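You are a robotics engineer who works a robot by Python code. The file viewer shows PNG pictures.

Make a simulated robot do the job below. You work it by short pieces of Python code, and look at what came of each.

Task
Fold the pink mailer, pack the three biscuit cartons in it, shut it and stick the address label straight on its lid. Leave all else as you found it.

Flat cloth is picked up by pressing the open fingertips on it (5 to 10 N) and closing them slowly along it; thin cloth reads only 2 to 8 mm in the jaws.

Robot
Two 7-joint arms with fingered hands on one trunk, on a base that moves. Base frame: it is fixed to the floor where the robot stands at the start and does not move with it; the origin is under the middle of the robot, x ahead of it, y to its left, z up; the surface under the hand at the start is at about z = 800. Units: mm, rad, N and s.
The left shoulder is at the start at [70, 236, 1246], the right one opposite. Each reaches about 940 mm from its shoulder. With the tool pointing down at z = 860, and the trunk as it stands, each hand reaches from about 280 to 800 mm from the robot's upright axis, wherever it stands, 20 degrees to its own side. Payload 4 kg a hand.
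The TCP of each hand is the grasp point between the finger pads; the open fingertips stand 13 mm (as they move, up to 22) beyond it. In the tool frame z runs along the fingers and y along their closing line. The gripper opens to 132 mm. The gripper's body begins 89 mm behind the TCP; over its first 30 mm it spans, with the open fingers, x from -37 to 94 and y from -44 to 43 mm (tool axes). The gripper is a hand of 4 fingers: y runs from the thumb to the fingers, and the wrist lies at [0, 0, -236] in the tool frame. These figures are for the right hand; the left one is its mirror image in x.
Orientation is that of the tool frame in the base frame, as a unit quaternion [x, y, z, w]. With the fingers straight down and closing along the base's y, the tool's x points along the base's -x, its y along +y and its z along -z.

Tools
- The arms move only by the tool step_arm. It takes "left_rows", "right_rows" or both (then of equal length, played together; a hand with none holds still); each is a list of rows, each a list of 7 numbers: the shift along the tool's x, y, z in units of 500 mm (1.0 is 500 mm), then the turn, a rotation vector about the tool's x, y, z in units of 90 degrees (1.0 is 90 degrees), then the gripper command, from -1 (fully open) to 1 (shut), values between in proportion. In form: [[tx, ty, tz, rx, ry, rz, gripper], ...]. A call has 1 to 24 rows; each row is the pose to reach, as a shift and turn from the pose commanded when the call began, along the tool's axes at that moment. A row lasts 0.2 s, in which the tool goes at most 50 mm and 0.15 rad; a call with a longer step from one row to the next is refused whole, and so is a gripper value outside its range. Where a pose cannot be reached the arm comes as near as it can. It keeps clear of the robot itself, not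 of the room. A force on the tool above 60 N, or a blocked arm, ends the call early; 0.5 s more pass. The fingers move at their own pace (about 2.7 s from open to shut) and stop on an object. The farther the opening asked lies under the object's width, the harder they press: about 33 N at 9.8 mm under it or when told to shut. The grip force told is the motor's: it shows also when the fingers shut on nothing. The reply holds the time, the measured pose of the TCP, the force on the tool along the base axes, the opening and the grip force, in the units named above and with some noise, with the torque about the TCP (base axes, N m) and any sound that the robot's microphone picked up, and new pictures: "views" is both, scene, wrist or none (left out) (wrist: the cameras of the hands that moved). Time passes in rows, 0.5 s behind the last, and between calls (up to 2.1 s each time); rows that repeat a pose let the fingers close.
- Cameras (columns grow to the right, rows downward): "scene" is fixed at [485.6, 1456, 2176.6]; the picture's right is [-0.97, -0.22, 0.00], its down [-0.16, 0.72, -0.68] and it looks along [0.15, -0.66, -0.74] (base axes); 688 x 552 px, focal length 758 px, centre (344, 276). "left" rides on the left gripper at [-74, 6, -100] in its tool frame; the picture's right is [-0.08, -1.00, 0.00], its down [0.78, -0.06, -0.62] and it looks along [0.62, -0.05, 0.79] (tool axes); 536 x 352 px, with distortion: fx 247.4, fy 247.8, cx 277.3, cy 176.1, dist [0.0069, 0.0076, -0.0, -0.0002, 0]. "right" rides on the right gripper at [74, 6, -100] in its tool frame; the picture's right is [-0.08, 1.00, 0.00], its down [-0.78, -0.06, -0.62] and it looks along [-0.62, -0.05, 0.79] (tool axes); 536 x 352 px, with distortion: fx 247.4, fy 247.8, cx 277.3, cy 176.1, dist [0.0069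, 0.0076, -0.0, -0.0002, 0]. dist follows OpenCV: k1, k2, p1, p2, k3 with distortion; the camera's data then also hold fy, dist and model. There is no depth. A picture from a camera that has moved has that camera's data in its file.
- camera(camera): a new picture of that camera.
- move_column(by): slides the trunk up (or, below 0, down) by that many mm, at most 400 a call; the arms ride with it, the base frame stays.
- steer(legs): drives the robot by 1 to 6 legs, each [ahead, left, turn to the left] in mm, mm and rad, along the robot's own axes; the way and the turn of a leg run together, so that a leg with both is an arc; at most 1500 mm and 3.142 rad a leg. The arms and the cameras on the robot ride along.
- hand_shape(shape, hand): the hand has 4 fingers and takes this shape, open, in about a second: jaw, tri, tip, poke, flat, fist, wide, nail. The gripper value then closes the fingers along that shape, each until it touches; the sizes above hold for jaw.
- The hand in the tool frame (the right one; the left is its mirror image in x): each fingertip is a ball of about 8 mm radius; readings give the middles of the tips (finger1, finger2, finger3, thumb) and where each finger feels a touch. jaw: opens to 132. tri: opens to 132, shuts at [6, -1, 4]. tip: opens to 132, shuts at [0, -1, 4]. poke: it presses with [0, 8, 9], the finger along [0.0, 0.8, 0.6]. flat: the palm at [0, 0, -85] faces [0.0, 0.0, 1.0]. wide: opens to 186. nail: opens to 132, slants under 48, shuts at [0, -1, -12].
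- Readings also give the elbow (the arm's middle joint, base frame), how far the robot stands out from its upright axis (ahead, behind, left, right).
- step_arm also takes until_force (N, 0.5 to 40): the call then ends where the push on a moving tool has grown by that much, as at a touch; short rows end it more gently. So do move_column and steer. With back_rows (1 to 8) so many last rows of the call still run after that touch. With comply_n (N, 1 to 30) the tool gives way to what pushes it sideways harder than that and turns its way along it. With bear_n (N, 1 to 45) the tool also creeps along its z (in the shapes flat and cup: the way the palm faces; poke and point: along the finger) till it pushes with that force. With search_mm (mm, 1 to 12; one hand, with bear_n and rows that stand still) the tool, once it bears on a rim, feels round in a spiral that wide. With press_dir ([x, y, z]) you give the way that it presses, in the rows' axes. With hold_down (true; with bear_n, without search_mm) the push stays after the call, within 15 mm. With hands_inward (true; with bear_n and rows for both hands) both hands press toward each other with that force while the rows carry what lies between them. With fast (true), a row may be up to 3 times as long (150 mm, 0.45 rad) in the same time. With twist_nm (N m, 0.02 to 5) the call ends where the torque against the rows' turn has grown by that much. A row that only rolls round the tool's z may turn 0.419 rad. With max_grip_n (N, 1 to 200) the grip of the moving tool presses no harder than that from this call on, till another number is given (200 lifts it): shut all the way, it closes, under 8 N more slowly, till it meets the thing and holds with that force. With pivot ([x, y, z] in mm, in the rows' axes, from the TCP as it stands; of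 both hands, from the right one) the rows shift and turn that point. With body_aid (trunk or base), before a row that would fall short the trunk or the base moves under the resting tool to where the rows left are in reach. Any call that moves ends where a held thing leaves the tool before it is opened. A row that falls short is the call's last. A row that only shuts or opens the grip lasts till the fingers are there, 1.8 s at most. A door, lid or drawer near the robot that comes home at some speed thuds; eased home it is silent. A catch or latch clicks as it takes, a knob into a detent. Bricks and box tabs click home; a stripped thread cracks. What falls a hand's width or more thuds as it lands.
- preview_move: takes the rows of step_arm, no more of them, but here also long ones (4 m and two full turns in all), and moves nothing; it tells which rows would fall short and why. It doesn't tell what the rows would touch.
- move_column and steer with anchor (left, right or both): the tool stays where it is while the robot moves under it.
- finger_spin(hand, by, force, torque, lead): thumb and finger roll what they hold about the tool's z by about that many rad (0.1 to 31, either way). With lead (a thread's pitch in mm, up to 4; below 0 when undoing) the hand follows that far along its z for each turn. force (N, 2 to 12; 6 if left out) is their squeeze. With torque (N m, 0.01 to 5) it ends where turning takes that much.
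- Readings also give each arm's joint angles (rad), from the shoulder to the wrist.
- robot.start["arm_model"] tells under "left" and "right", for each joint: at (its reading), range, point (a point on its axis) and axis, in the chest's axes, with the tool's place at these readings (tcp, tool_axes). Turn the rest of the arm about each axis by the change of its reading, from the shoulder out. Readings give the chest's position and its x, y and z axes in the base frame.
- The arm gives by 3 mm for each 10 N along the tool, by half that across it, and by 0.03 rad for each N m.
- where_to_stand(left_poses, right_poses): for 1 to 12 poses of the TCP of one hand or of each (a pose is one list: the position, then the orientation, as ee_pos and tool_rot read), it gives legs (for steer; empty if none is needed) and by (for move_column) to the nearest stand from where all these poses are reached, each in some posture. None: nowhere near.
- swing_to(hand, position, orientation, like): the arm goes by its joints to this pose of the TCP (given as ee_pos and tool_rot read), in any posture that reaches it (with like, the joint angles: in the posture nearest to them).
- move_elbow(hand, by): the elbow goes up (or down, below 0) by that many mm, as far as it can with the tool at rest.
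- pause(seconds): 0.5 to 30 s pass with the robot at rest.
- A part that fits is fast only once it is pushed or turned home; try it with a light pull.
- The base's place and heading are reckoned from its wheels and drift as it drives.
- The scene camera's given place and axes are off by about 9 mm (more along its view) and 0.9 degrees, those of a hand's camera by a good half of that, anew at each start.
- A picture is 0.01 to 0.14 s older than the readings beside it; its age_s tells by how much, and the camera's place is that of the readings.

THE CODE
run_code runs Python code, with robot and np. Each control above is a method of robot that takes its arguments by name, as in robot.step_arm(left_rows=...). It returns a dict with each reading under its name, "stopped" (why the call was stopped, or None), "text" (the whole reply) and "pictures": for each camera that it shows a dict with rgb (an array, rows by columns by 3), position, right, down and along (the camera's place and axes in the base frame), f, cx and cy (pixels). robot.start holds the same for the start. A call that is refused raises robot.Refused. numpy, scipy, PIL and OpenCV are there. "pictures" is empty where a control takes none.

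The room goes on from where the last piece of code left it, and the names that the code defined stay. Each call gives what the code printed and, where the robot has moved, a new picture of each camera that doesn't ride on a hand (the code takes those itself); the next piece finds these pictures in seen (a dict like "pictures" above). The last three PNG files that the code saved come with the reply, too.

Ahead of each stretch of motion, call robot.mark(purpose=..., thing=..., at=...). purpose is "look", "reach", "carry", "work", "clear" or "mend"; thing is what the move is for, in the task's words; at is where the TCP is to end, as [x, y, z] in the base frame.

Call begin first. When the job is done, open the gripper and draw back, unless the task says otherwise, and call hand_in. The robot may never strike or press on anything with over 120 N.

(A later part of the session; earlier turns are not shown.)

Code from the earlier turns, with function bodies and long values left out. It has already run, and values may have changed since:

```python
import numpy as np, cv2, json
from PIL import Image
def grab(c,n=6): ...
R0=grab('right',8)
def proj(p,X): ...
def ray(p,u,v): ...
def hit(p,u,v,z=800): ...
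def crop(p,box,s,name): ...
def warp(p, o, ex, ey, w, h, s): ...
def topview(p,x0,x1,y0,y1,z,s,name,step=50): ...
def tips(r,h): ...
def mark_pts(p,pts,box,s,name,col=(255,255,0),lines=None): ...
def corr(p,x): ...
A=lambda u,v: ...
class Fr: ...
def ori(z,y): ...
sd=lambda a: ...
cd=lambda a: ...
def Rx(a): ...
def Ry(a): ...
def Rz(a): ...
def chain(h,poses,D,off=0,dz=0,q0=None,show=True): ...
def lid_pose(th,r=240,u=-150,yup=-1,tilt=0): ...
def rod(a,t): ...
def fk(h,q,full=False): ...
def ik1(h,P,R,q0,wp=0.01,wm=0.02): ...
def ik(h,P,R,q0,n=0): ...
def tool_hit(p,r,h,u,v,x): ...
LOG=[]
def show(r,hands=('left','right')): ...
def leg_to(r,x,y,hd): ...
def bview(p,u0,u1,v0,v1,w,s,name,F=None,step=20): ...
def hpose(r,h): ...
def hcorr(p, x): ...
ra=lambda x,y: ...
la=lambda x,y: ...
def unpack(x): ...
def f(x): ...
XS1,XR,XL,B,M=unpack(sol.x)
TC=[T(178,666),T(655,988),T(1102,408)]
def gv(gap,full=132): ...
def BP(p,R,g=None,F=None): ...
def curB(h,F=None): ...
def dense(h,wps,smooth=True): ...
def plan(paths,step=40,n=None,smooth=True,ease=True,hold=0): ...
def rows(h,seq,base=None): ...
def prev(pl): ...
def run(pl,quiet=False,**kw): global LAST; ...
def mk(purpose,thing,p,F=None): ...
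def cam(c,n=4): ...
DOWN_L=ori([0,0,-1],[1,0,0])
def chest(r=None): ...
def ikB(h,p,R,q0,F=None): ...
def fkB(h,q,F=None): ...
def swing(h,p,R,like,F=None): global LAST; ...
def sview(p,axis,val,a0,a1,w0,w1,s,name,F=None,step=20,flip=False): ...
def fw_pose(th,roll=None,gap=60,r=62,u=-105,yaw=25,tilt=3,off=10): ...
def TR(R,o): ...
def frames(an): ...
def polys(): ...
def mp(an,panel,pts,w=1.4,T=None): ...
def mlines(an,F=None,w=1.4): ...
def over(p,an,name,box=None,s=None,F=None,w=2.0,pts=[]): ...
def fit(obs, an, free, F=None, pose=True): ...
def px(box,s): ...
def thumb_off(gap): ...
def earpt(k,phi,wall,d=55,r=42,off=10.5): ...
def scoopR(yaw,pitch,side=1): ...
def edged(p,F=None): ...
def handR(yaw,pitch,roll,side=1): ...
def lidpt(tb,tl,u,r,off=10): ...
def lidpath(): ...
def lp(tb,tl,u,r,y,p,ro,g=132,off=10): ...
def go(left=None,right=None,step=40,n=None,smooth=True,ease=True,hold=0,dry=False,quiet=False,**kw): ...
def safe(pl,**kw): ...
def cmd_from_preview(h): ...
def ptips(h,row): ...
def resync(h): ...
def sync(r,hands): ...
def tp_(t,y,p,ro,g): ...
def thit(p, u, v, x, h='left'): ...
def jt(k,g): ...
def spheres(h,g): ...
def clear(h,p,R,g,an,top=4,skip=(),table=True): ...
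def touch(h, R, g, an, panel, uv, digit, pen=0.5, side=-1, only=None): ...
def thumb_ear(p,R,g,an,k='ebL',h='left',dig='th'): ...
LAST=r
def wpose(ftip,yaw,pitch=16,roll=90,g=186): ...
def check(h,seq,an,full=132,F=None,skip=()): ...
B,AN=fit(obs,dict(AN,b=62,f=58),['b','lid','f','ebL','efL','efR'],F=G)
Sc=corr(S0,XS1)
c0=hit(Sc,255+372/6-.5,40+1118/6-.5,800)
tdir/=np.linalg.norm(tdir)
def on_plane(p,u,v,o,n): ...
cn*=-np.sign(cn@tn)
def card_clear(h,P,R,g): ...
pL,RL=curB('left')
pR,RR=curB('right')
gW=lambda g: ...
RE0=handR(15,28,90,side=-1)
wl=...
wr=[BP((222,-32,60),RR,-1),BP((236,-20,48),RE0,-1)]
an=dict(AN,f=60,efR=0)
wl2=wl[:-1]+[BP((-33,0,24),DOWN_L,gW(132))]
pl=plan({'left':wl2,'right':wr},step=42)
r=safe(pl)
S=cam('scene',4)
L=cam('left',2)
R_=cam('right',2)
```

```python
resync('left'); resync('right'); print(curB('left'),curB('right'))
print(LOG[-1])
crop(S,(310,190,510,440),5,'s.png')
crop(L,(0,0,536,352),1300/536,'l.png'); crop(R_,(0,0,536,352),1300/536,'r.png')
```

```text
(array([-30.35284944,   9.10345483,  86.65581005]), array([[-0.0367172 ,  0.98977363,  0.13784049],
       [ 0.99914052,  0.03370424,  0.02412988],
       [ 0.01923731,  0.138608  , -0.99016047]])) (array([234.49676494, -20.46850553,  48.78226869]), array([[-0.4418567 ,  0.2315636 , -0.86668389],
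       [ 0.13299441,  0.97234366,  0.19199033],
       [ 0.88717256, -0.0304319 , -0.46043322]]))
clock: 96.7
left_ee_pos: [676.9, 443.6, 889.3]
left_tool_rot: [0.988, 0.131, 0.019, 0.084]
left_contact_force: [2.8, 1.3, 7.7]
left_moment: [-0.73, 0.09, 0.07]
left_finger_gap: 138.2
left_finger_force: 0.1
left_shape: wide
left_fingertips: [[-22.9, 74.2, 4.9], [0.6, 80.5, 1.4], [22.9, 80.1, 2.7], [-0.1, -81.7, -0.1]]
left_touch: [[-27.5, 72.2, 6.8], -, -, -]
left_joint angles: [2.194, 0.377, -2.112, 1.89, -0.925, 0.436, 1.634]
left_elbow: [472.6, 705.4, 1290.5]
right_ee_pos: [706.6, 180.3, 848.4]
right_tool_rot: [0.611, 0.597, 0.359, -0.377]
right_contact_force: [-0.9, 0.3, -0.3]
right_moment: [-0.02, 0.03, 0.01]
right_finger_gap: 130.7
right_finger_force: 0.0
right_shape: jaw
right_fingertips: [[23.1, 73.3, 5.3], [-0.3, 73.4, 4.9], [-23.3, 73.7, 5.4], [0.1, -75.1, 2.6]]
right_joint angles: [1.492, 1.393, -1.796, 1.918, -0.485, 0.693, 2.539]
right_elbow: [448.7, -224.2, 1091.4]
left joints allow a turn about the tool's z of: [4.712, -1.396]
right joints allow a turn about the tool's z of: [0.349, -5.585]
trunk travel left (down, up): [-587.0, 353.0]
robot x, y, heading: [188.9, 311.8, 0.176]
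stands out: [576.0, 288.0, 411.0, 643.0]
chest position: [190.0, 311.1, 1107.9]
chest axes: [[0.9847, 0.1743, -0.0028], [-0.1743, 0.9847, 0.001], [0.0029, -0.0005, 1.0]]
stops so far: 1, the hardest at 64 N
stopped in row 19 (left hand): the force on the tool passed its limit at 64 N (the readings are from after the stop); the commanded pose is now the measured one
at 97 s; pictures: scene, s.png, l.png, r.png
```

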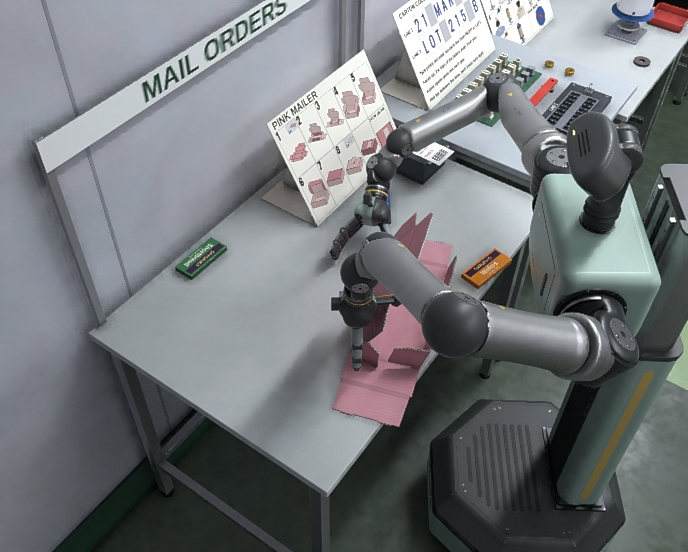

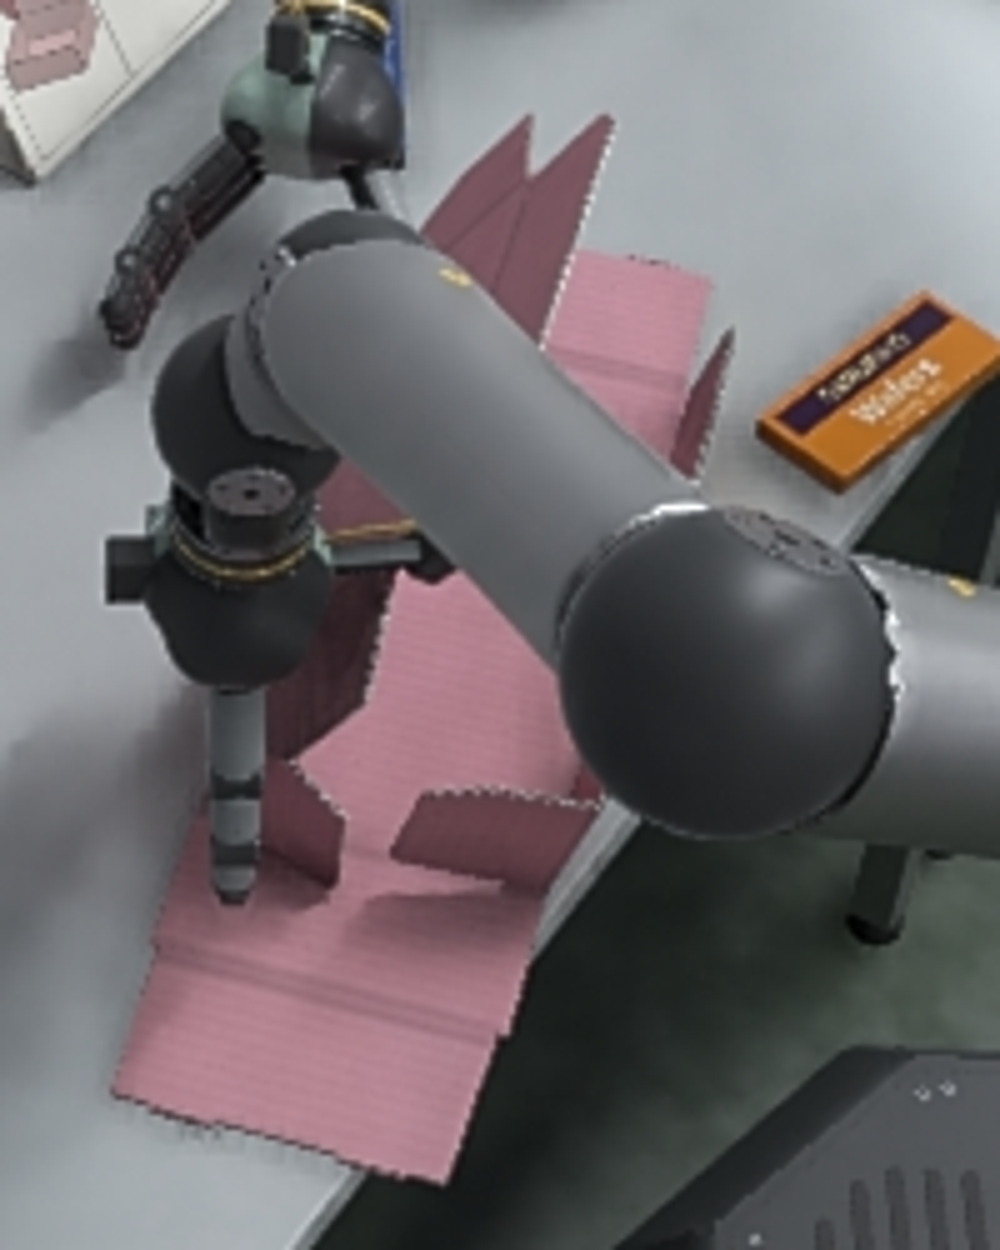

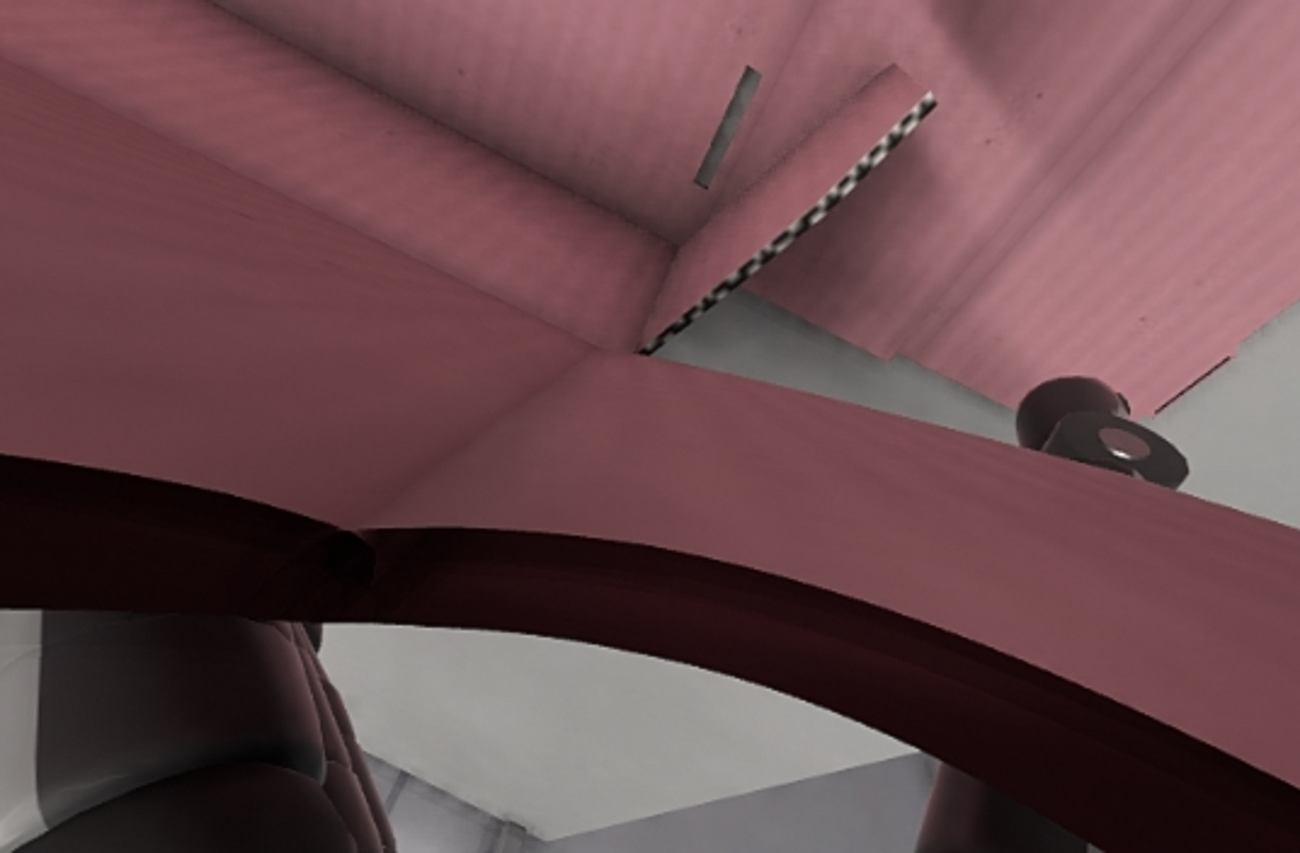

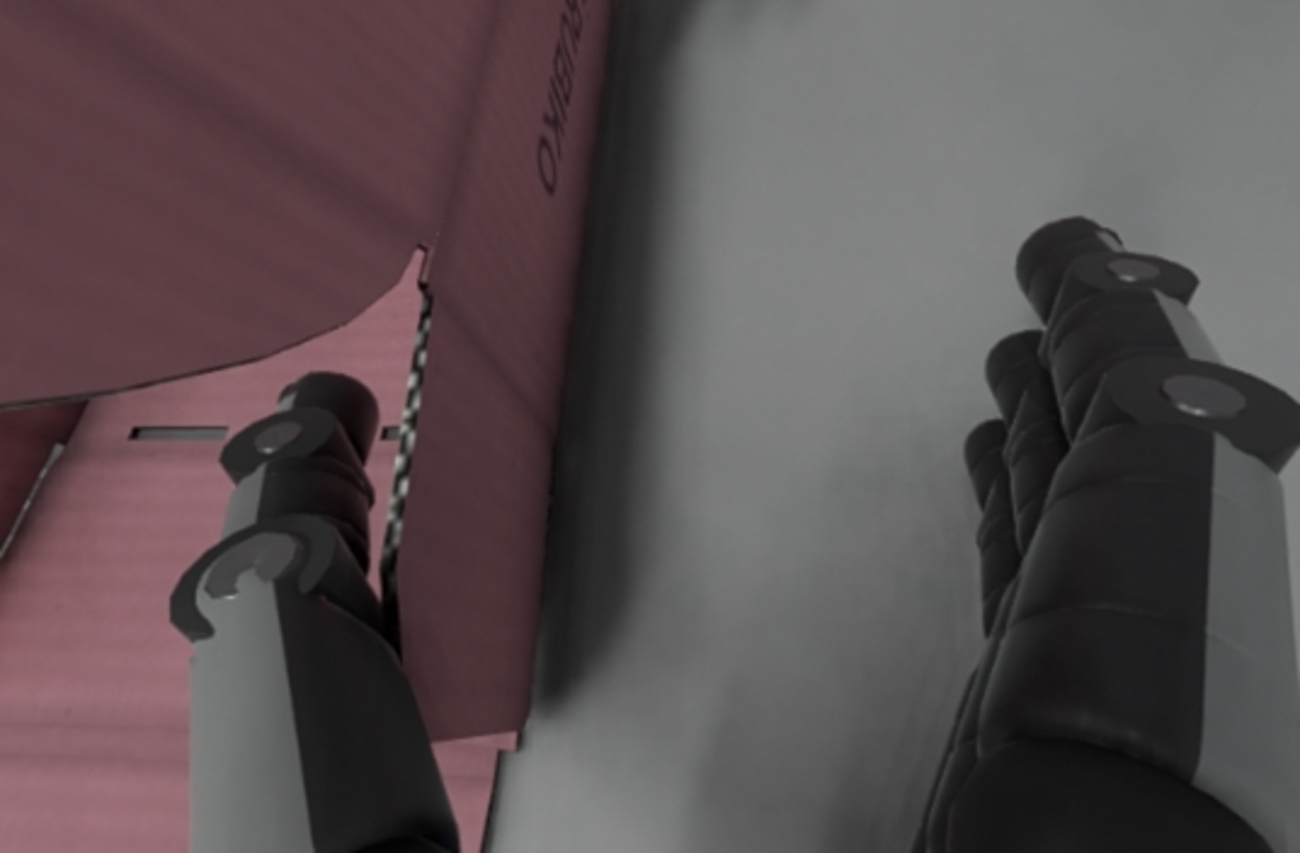

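```python
ps=px((310,190,510,440),5); ph=px((0,0),1300/536)
E=122.3+74.7+7.3+72.6
B_old=B
G0=Fr(B.P([50,-100,0]),B.ang-np.radians(20))
obs=[(S,'iL',(-E,72.8),ps(112,1090)),(S,'iL',(-E,-72.8),ps(445,1185)),(S,'iR',(E,-72.8),ps(712,278)),
(L,'base',(-116.4,25.8),ph(755,69)),(L,'base',(-116.4,57.8),ph(701,186)),(L,'oL',(-197,80),ph(892,360)),
(R_,'base',(116.4,-57.8),ph(133,434)),(R_,'base',(116.4,-25.8),ph(228,433)),(R_,'oR',(197,80),ph(517,750)),
(L,'ebL',(-119.8,151),ph(642,352)),(L,'ebL',(-194.3,136),ph(933,95)),(R_,'b',(119.8,152.8),ph(428,288)),(R_,'ebR',(194.3,136),ph(432,742)),
(S,'tuck',(100,375),ps(608,117)),(S,'wR',(177.3,277.7),ps(530,117)),(S,'efL',(-194.3,-136),ps(422,795)),(S,'efL',(-119.8,-151),ps(598,803)),(S,'wL',(-177.3,222.7),ps(365,705))]
G,a=fit(obs[:9],dict(AN),[],F=G0)
```

```text
res [ 0.2  1.7  0.4  0.4 -0.6  0.9 -2.1 -0.6 -1.5 -1.9 -3.8 -1.5  0.3 -0.6
 -0.  -0.3 -0.1 -4.8]
shift [22.5 12.2  0. ] turn 2.26 {}
at 97 s; pictures: none, as the robot has not moved
```

```python
a0=dict(AN,b=85,lid=20,ebR=0,wR=0,tuck=0)
G,a=fit(obs,a0,['b','lid','ebL','ebR','wR','f','efL','wL'],F=G)
print(B_old.inv(G.c),np.degrees(G.ang))
B=G; AN=a
over(S,AN,'s.png',(310,190,520,440)); over(L,AN,'l.png'); over(R_,AN,'r.png')
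for h in ('left','right'):
    p,R=hpose(LAST,h); print(h,B.inv(p).round(1),(B.R.T@R).round(2),B.inv(tips(LAST,h)).round(1)); print(clear(h,B.inv(p),B.R.T@R,132,AN,5))
for c in [(-122,-79),(122,-79),(-277,-73),(277,-73),(-277,73),(-122,79),(0,0)]: print(c,edged(c))
oc=[hit(S,*ps(*q),z=820) for q in [(757,425),(840,478),(925,292)]]+[hit(S,510.5,260,z=820)]
print([B.inv(x).round() for x in oc],[edged(B.inv(x)) for x in oc])
```

```text
res [ 0.5  1.7  0.7  0.3 -0.9  0.8 -2.2 -1.1 -1.5 -2.2 -3.5 -1.9  0.5 -0.1
  0.2  0.1  0.7 -4.6 -5.   1.6 -0.4  0.3 -1.5 -0.9 -0.2 -2.2 -1.6 -3.2
  0.1 -0.2 -0.3 -0.  -0.1  0.9  6.3  7.7]
shift [0.2 0.  0. ] turn 0.12 {'b': 92.4, 'lid': 25.7, 'ebL': 66.7, 'ebR': -6.8, 'wR': 4.7, 'f': 77.1, 'efL': 76.7, 'wL': 64.0}
[ 75.59384549 -96.25151217   0.        ] -4.422640257941304
left [-129.3   70.7   89.3] [[-0.34  0.93  0.16]
 [ 0.94  0.33  0.07]
 [ 0.02  0.17 -0.99]] [[ -51.9   73.8   96.8]
 [ -54.5   97.7  101.7]
 [ -62.2  118.7  100.7]
 [-205.2   43.7   75.4]]
[(-11.0, 'wL', 'cam'), (-1.5, 'lid', 'f1tip'), (1.8, 'tuck', 'cam'), (13.8, 'b', 'f1tip'), (51.0, 'ebL', 'thtip')]
right [130.9 120.6  48.4] [[-0.46 -0.07 -0.89]
 [-0.01  1.   -0.08]
 [ 0.89 -0.03 -0.46]] [[110.2 193.1  64.1]
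 [121.3 193.3  43.5]
 [131.4 193.7  22.9]
 [134.1  45.5  49.7]]
[(6.2, 'ebR', 'thpip'), (15.1, 'table', 'f3tip'), (23.0, 'wR', 'thmid'), (24.7, 'b', 'thtip'), (35.7, 'lid', 'thtip')]
(-122, -79) [-357.   -8.]
(122, -79) [-588.  -85.]
(-277, -73) [-208.   35.]
(277, -73) [-733. -139.]
(-277, 73) [-161. -103.]
(-122, 79) [-306. -158.]
(0, 0) [-447. -121.]
[array([ 169., -116.,   20.]), array([ 147., -161.,   20.]), array([ 284., -180.,   20.]), array([ 254., -225.,   20.])] [array([-645.,  -64.]), array([-638.,  -15.]), array([-774.,  -39.]), array([-760.,   12.])]
at 97 s; pictures: s.png, l.png, r.png
```

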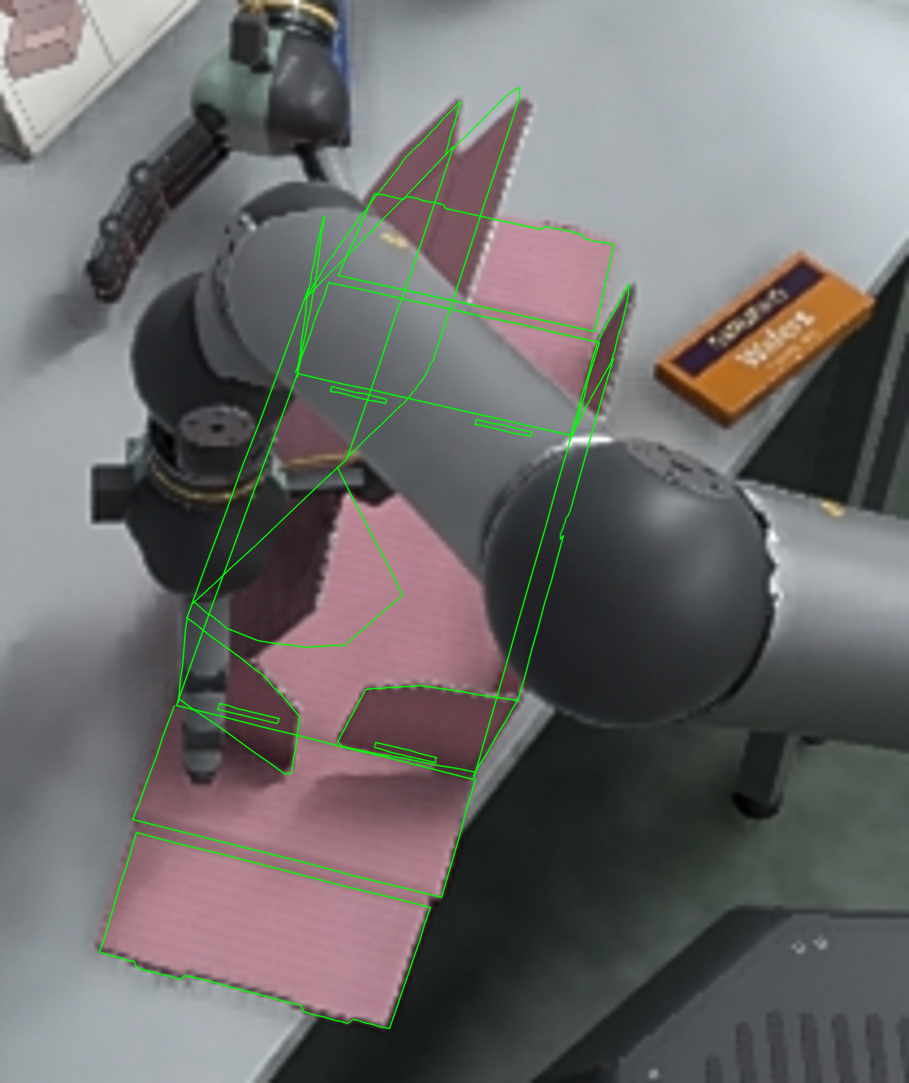

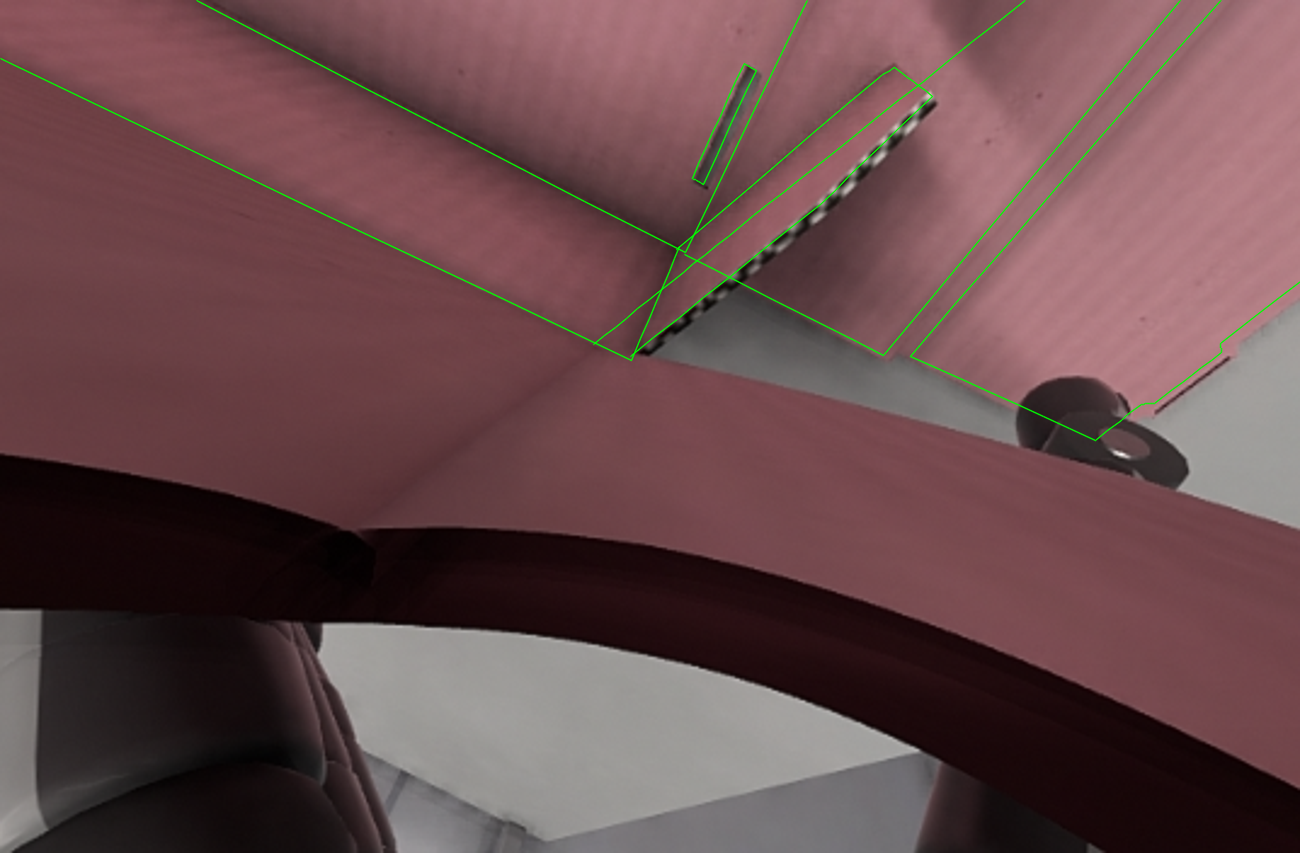

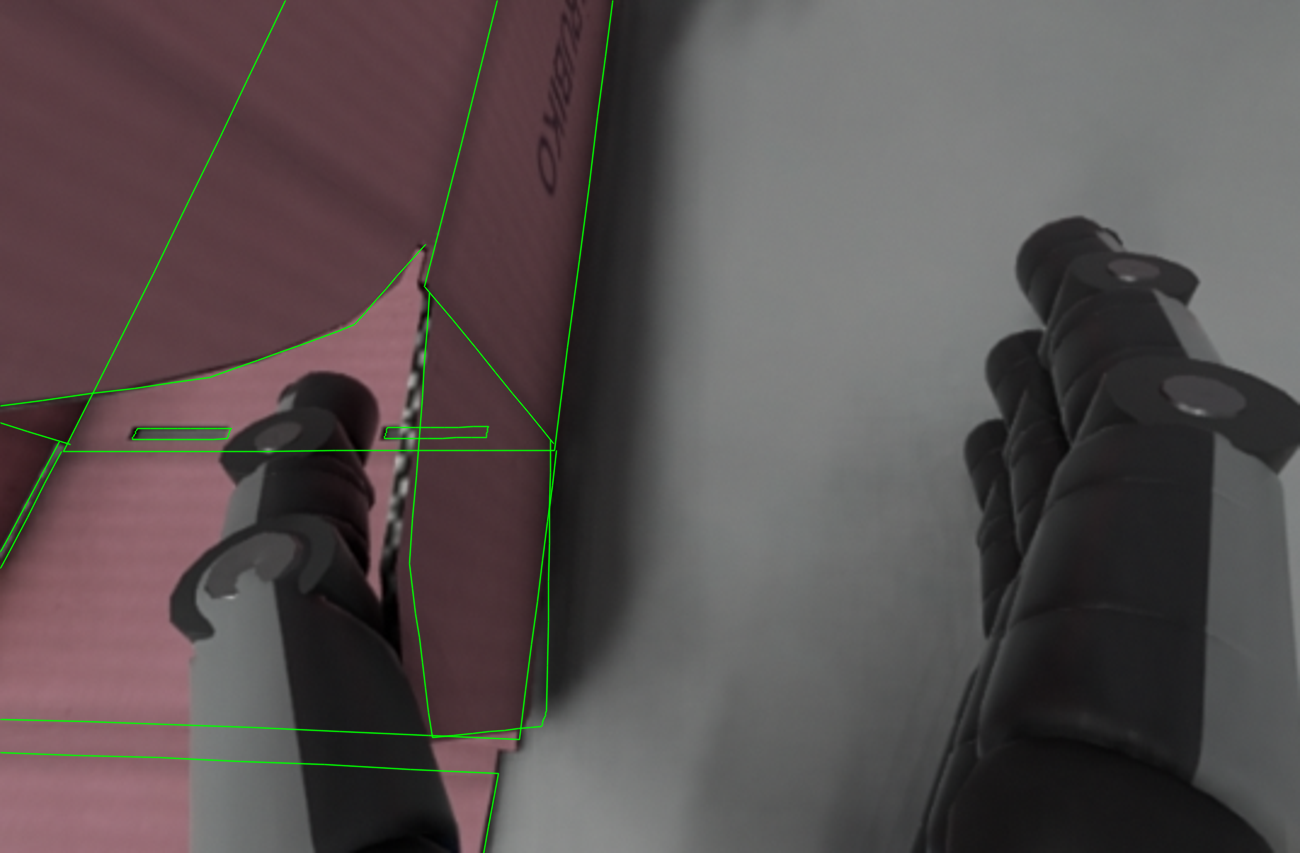

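```python
AN.update(wL=18,ebR=-3)
print(type(Sc),Sc['position'],S['position'])
bview(Sc,100,520,-260,260,20,2.0,'a.png')
bview(S,100,520,-260,260,20,2.0,'b.png')
Image.fromarray(np.hstack([np.array(Image.open('a.png')),np.array(Image.open('b.png'))])).save('c.png')
import os; os.remove('a.png'); os.remove('b.png')
print(B.inv(c0).round(), (cn@B.R).round(2), (tdir@B.R).round(2))
```

```text
<class 'dict'> [ 497.41202305 1442.23274265 2178.57294345] [ 497.41202305 1442.23274265 2178.57294345]
[247. 279.   0.] [-0.28 -0.83  0.48] [ 0.95 -0.32  0.  ]
at 97 s; pictures: c.png
```

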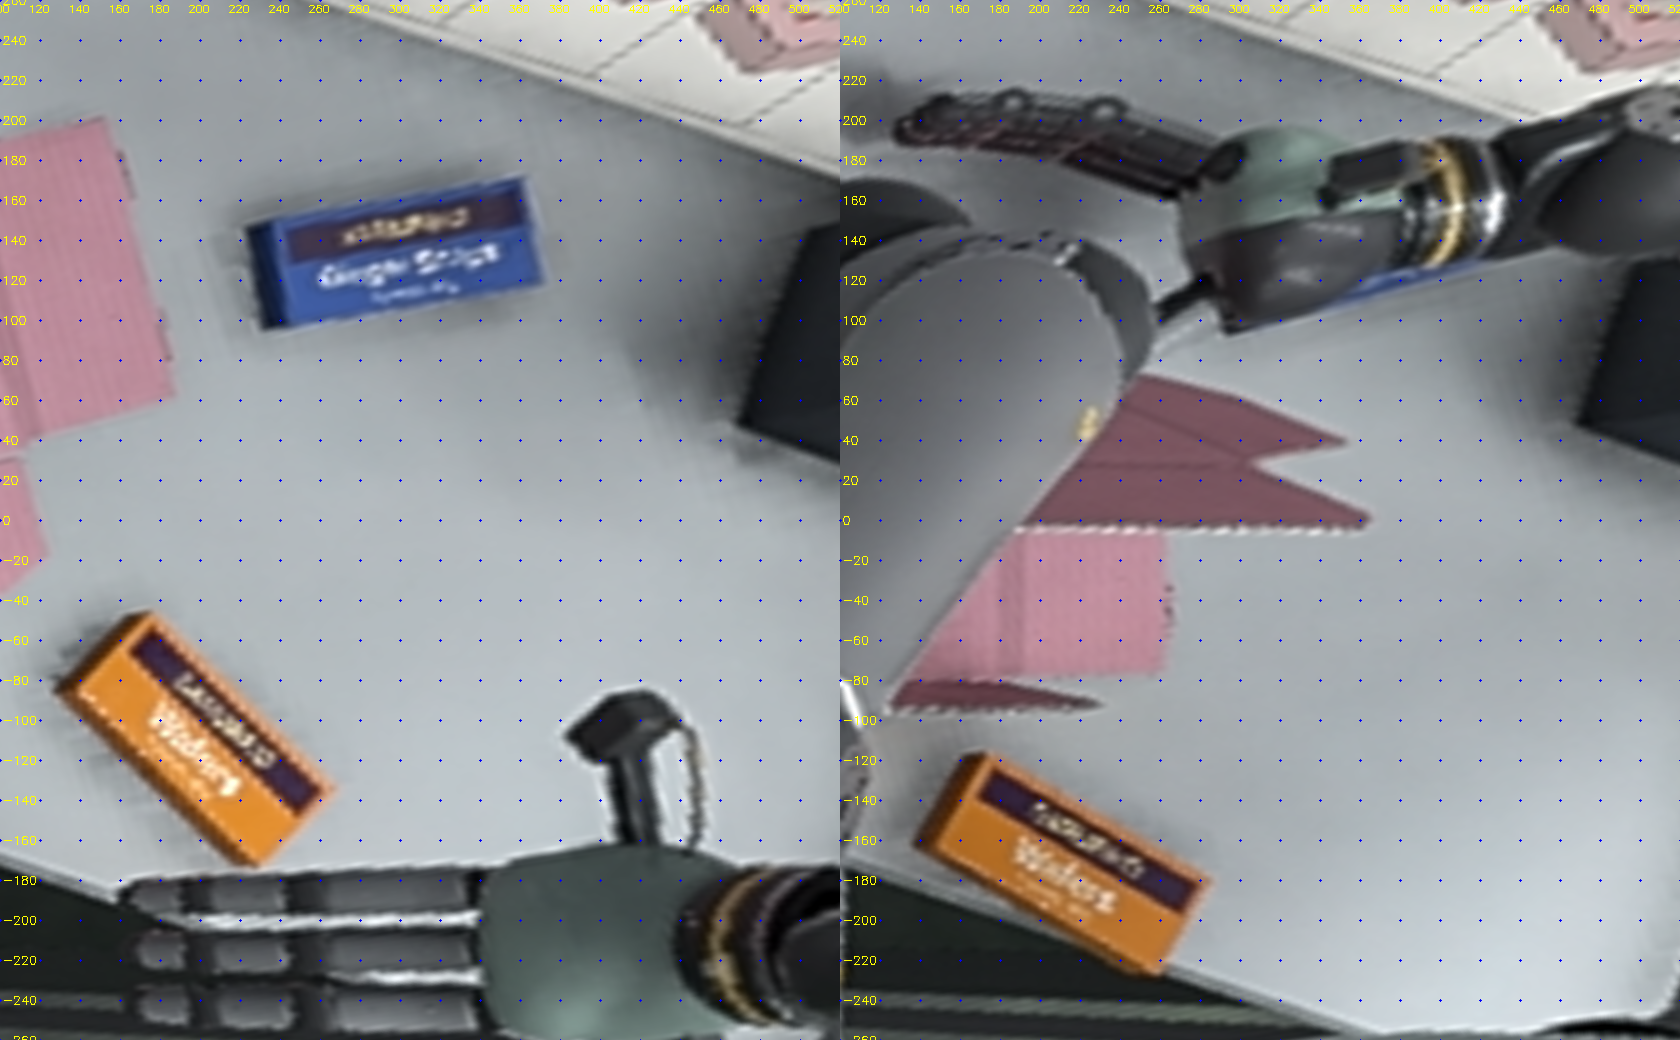

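```python
a=np.array(crop(Sc,(330,170,530,310),4,'a.png')); b=np.array(crop(S,(330,170,530,310),4,'a.png')); os.remove('a.png')
Image.fromarray(np.hstack([a,b])).save('c.png')
print([proj(S,B.P([*q,20])).round(1) for q in [(237,150),(244,97),(372,118),(362,171)]])
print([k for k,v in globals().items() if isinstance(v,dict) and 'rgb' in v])
```

```text
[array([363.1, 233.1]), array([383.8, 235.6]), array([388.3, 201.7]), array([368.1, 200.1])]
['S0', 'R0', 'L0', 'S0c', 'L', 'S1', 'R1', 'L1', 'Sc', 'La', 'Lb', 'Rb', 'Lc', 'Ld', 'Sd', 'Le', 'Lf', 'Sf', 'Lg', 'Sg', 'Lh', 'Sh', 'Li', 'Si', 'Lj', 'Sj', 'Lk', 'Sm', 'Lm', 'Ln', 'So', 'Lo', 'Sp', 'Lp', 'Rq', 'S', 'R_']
at 97 s; pictures: c.png
```

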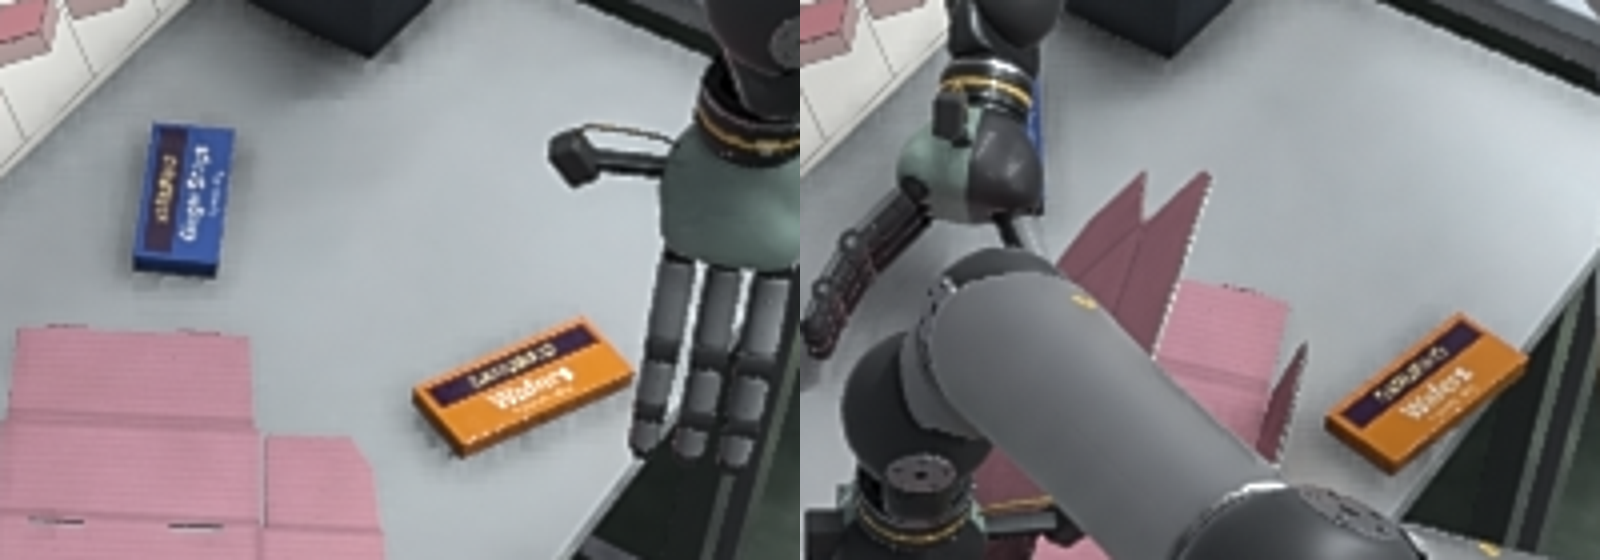

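```python
pR,RR=curB('right'); print(pR)
RE=handR(0,20,90,side=-1)
wr=[BP((190,119,54),RR,-1),BP((245,108,58),handR(-2,25,90,-1),-1),BP((252,50,54),handR(0,22,90,-1),-1),BP((236,-3,44),RE,-1)]
pl=plan({'right':wr},step=30)
for i,(p,R,g) in enumerate(pl['right']): print(i,B.inv(p).round(),clear('right',B.inv(p),B.R.T@R,132,AN,2),card_clear('right',p,R,132))
print(clear('right',np.array([236,-3,44]),RE,186,AN,3))
prev(pl)
```

```text
[128.50548448 120.33097009  48.78226869]
0 [143. 121.  50.] [(6.8, 'ebR', 'thpip'), (17.0, 'table', 'f3tip')] 109
1 [172. 120.  53.] [(17.7, 'ebR', 'thmid'), (19.5, 'table', 'f3tip')] 98
2 [202. 118.  55.] [(22.1, 'table', 'f3tip'), (29.1, 'ebR', 'thtip')] 90
3 [231. 115.  57.] [(25.2, 'table', 'f3tip'), (44.3, 'iR', 'thtip')] 86
4 [247.  95.  57.] [(26.3, 'table', 'f3tip'), (44.0, 'iR', 'thtip')] 98
5 [251.  66.  55.] [(24.2, 'table', 'f3tip'), (42.0, 'iR', 'thtip')] 120
6 [251.  37.  52.] [(20.9, 'table', 'f3tip'), (37.5, 'iR', 'f3tip')] 142
7 [242.  10.  47.] [(14.9, 'iR', 'f3tip'), (15.6, 'table', 'f3tip')] 165
8 [236.  -3.  44.] [(9.7, 'iR', 'f3tip'), (12.5, 'table', 'f3tip')] 176
[(18.0, 'table', 'f3tip'), (24.6, 'iR', 'f3dip'), (40.6, 'ebR', 'f1tip')]
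PREVIEW every row is in reach
right fingertips at the last pose, as now bent (base frame): [[650.0, 92.0, 864.0], [649.0, 84.0, 842.0], [649.0, 76.0, 821.0], [501.0, 94.0, 843.0]]
at 97 s; pictures: scene
```

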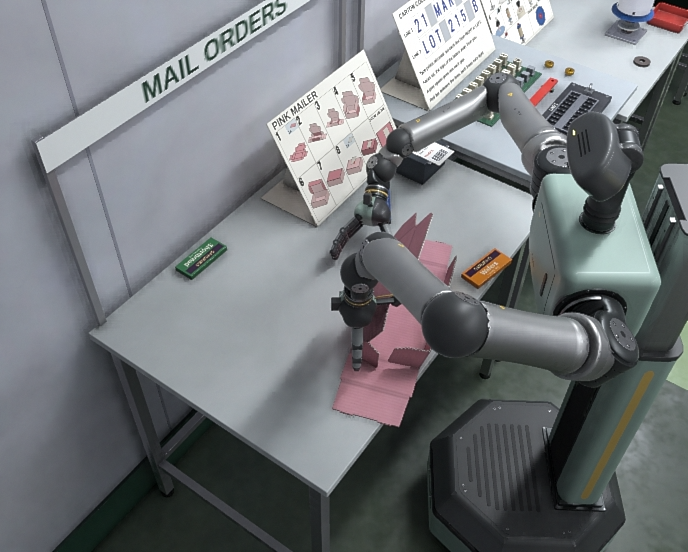

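```python
crop(Sc,(385,120,475,200),12,'a.png')
crop(S,(385,120,475,200),12,'b.png')
crop(R0,(0,0,536,352),2.4,'c.png')
print(R0['position'],R0['along'])
```

```text
[ 472.1 -112.  1129.4] [ 0.6143 -0.0491 -0.7875]
at 97 s; pictures: a.png, b.png, c.png
```

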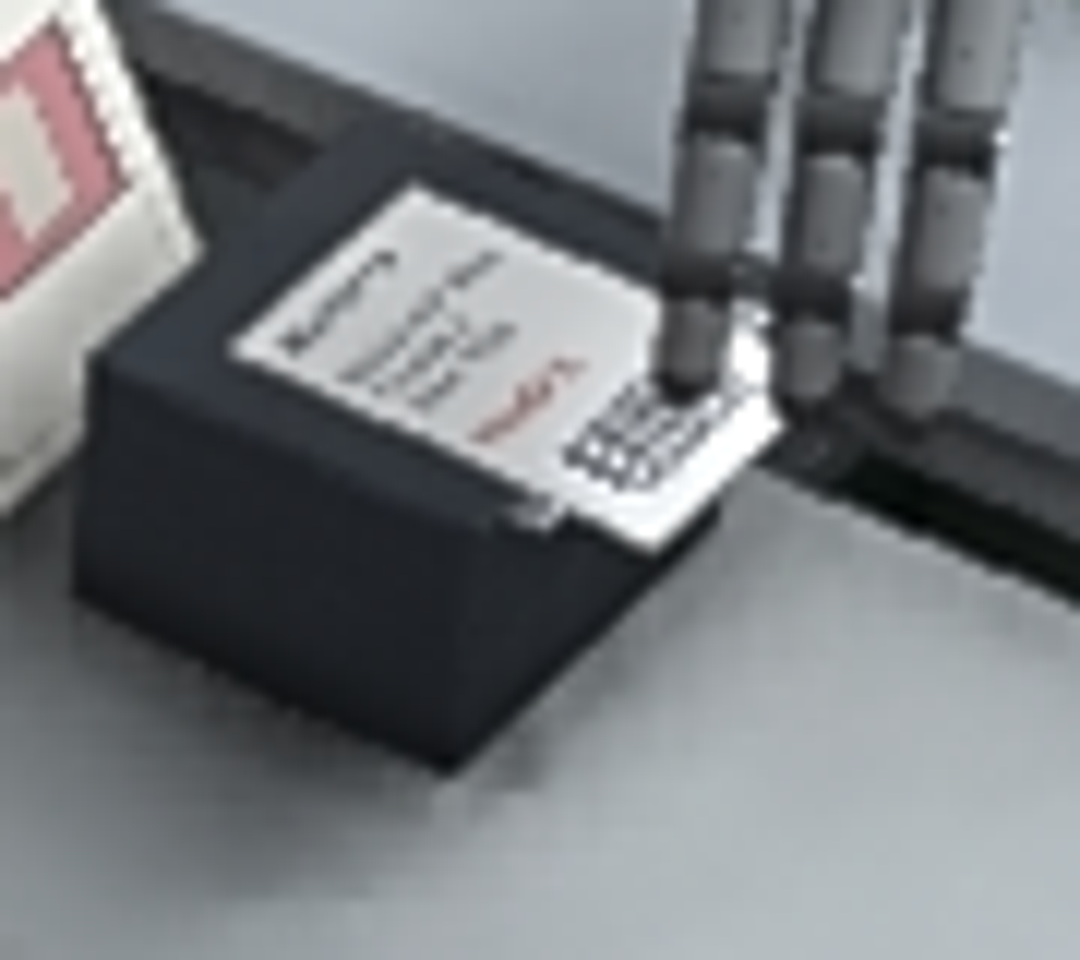

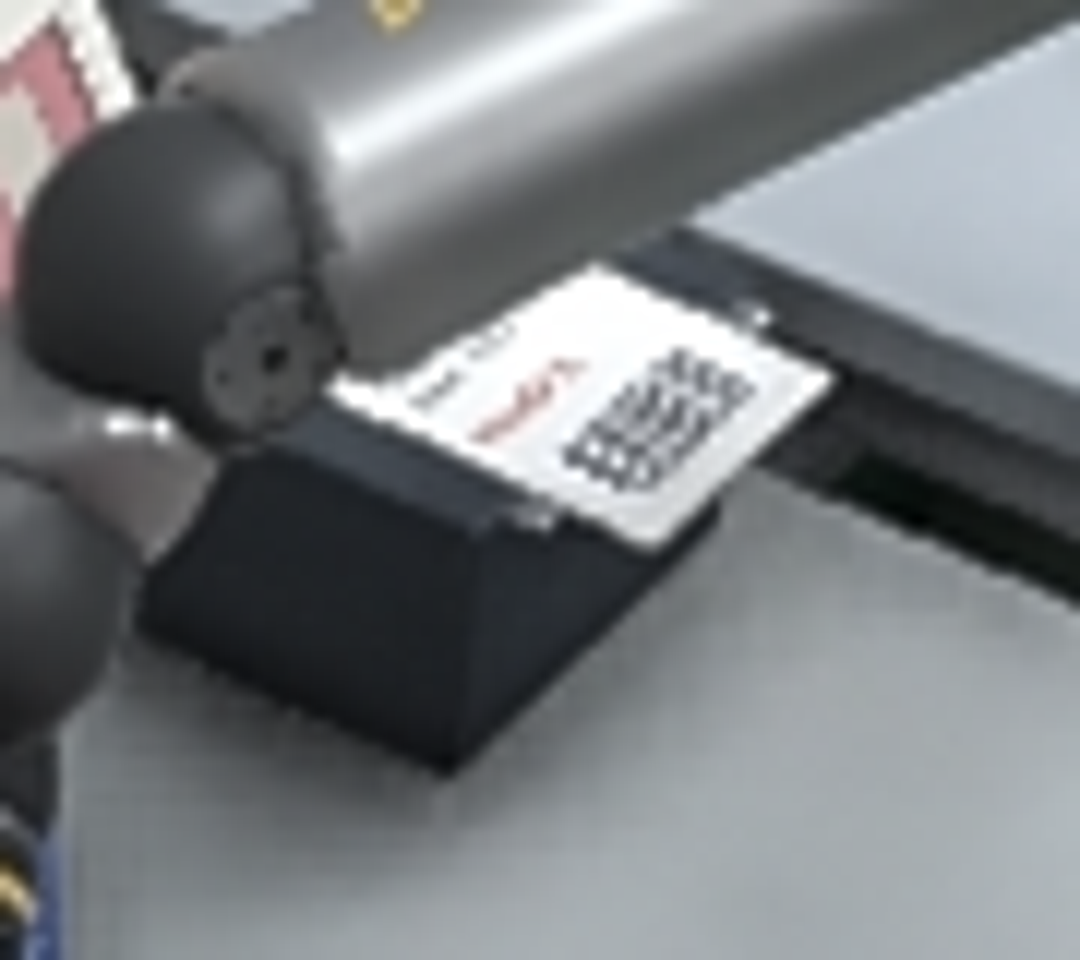

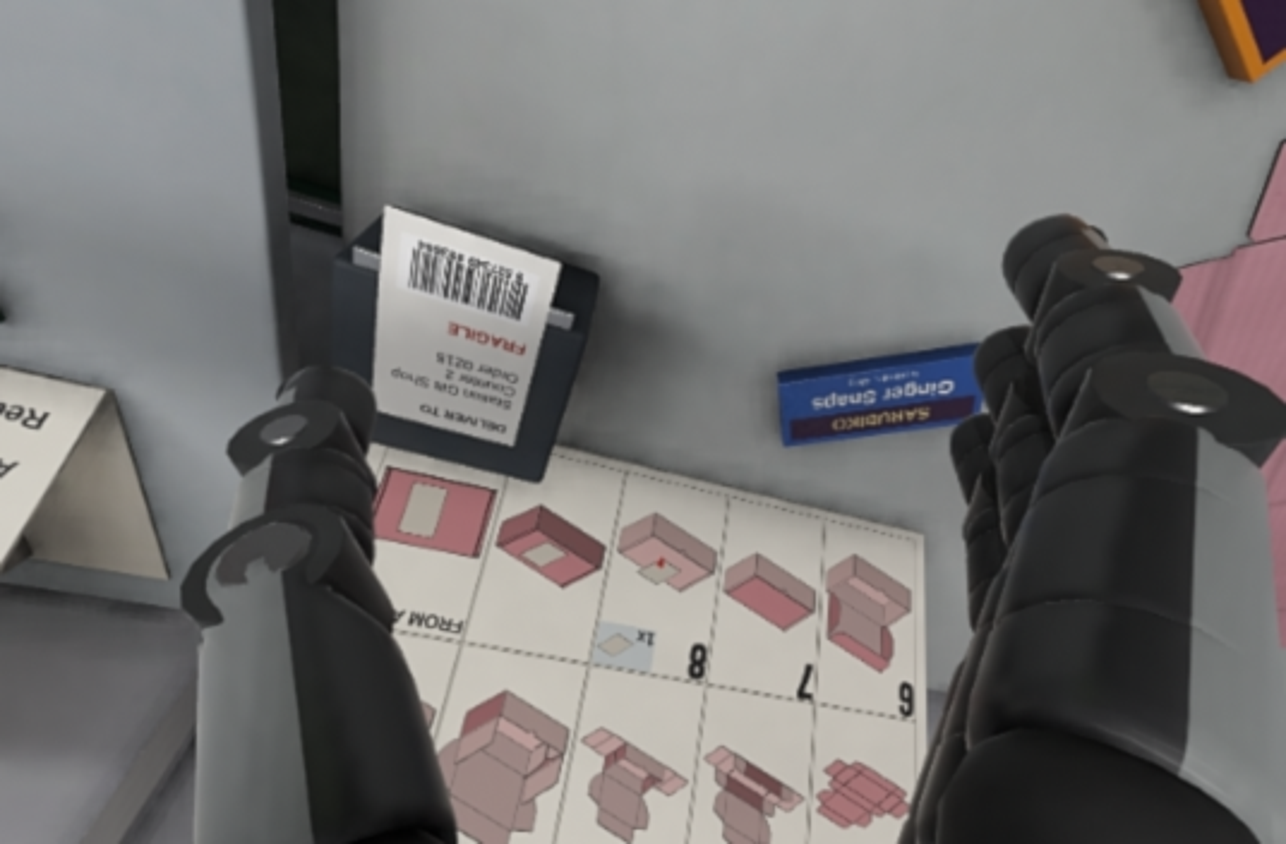

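```python
def tri(obs):
    A=np.zeros((3,3)); b=np.zeros(3)
    for p,uv in obs:
        d=ray(p,*uv); M=np.eye(3)-np.outer(d,d); A+=M; b+=M@p['position']
    X=np.linalg.solve(A,b); return X,[(proj(p,X)-uv).round(1) for p,uv in obs]
p12=px((385,120),12); p24=px((0,0),2.4)
R0c=hcorr(R0,XR)
LABC=[]
for s_,r_ in [((652,550),(562,261)),((836,376),(386,206)),((228,353),(514,446)),((412,187),(370,412))]:
    X,e=tri([(Sc,p12(*s_)),(R0c,p24(*r_))]); LABC.append(X); print(X.round(1),B.inv(X).round(),e)
LABC=np.array(LABC); print(np.linalg.norm(LABC[0]-LABC[1]),np.linalg.norm(LABC[0]-LABC[2]))
DB=[hit(Sc,*p12(*q),z=800) for q in [(450,775),(75,595),(720,515)]]; print([B.inv(x).round() for x in DB])
zt=LABC[:,2].mean()
DT=[hit(Sc,*p12(*q),z=zt) for q in [(470,530),(92,360),(385,110)]]; print([B.inv(x).round() for x in DT])
q=np.array(LAST['right_joint angles'])
for i,(p,R,g) in enumerate(pl['right']):
    q,e,er,pts=ikB('right',B.inv(p),B.R.T@R,q); print(i,pts[3:].round().tolist())
```

```text
[ 572.  -165.5  882.3] [486.  13.  82.] [array([-0.6, -0.5]), array([ 0.4, -2.1])]
[ 540.1 -228.9  889.1] [552. -14.  89.] [array([-1.1, -0.8]), array([ 0.4, -3.9])]
[ 673.8 -210.5  884.1] [523. 118.  84.] [array([-0.1, -0.3]), array([ 0.3, -0.6])]
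[ 641.6 -274.9  889.3] [590.  91.  89.] [array([-0.2, -0.4]), array([ 0.6, -0.9])]
71.21609608847157 111.31845288270085
[array([492.,  51.,   0.]), array([529., 150.,   0.]), array([603.,  11.,   0.])]
[array([474.,  51.,  86.]), array([508., 146.,  86.]), array([619., 103.,  86.])]
0 [[558.0, -115.0, 282.0], [394.0, 104.0, 215.0], [352.0, 140.0, 159.0], [303.0, 135.0, 134.0]]
1 [[566.0, -130.0, 281.0], [418.0, 102.0, 220.0], [381.0, 139.0, 161.0], [333.0, 135.0, 136.0]]
2 [[573.0, -145.0, 287.0], [444.0, 97.0, 223.0], [411.0, 135.0, 162.0], [363.0, 131.0, 137.0]]
3 [[580.0, -162.0, 296.0], [471.0, 86.0, 222.0], [443.0, 127.0, 160.0], [393.0, 124.0, 136.0]]
4 [[589.0, -188.0, 313.0], [490.0, 56.0, 213.0], [463.0, 101.0, 154.0], [413.0, 99.0, 132.0]]
5 [[594.0, -211.0, 328.0], [497.0, 23.0, 204.0], [468.0, 68.0, 147.0], [418.0, 68.0, 126.0]]
6 [[596.0, -231.0, 340.0], [501.0, -8.0, 196.0], [471.0, 37.0, 139.0], [420.0, 37.0, 119.0]]
7 [[597.0, -242.0, 348.0], [496.0, -34.0, 186.0], [464.0, 10.0, 130.0], [412.0, 10.0, 111.0]]
8 [[597.0, -244.0, 352.0], [492.0, -46.0, 181.0], [458.0, -3.0, 125.0], [406.0, -3.0, 106.0]]
at 97 s; pictures: none, as the robot has not moved
```

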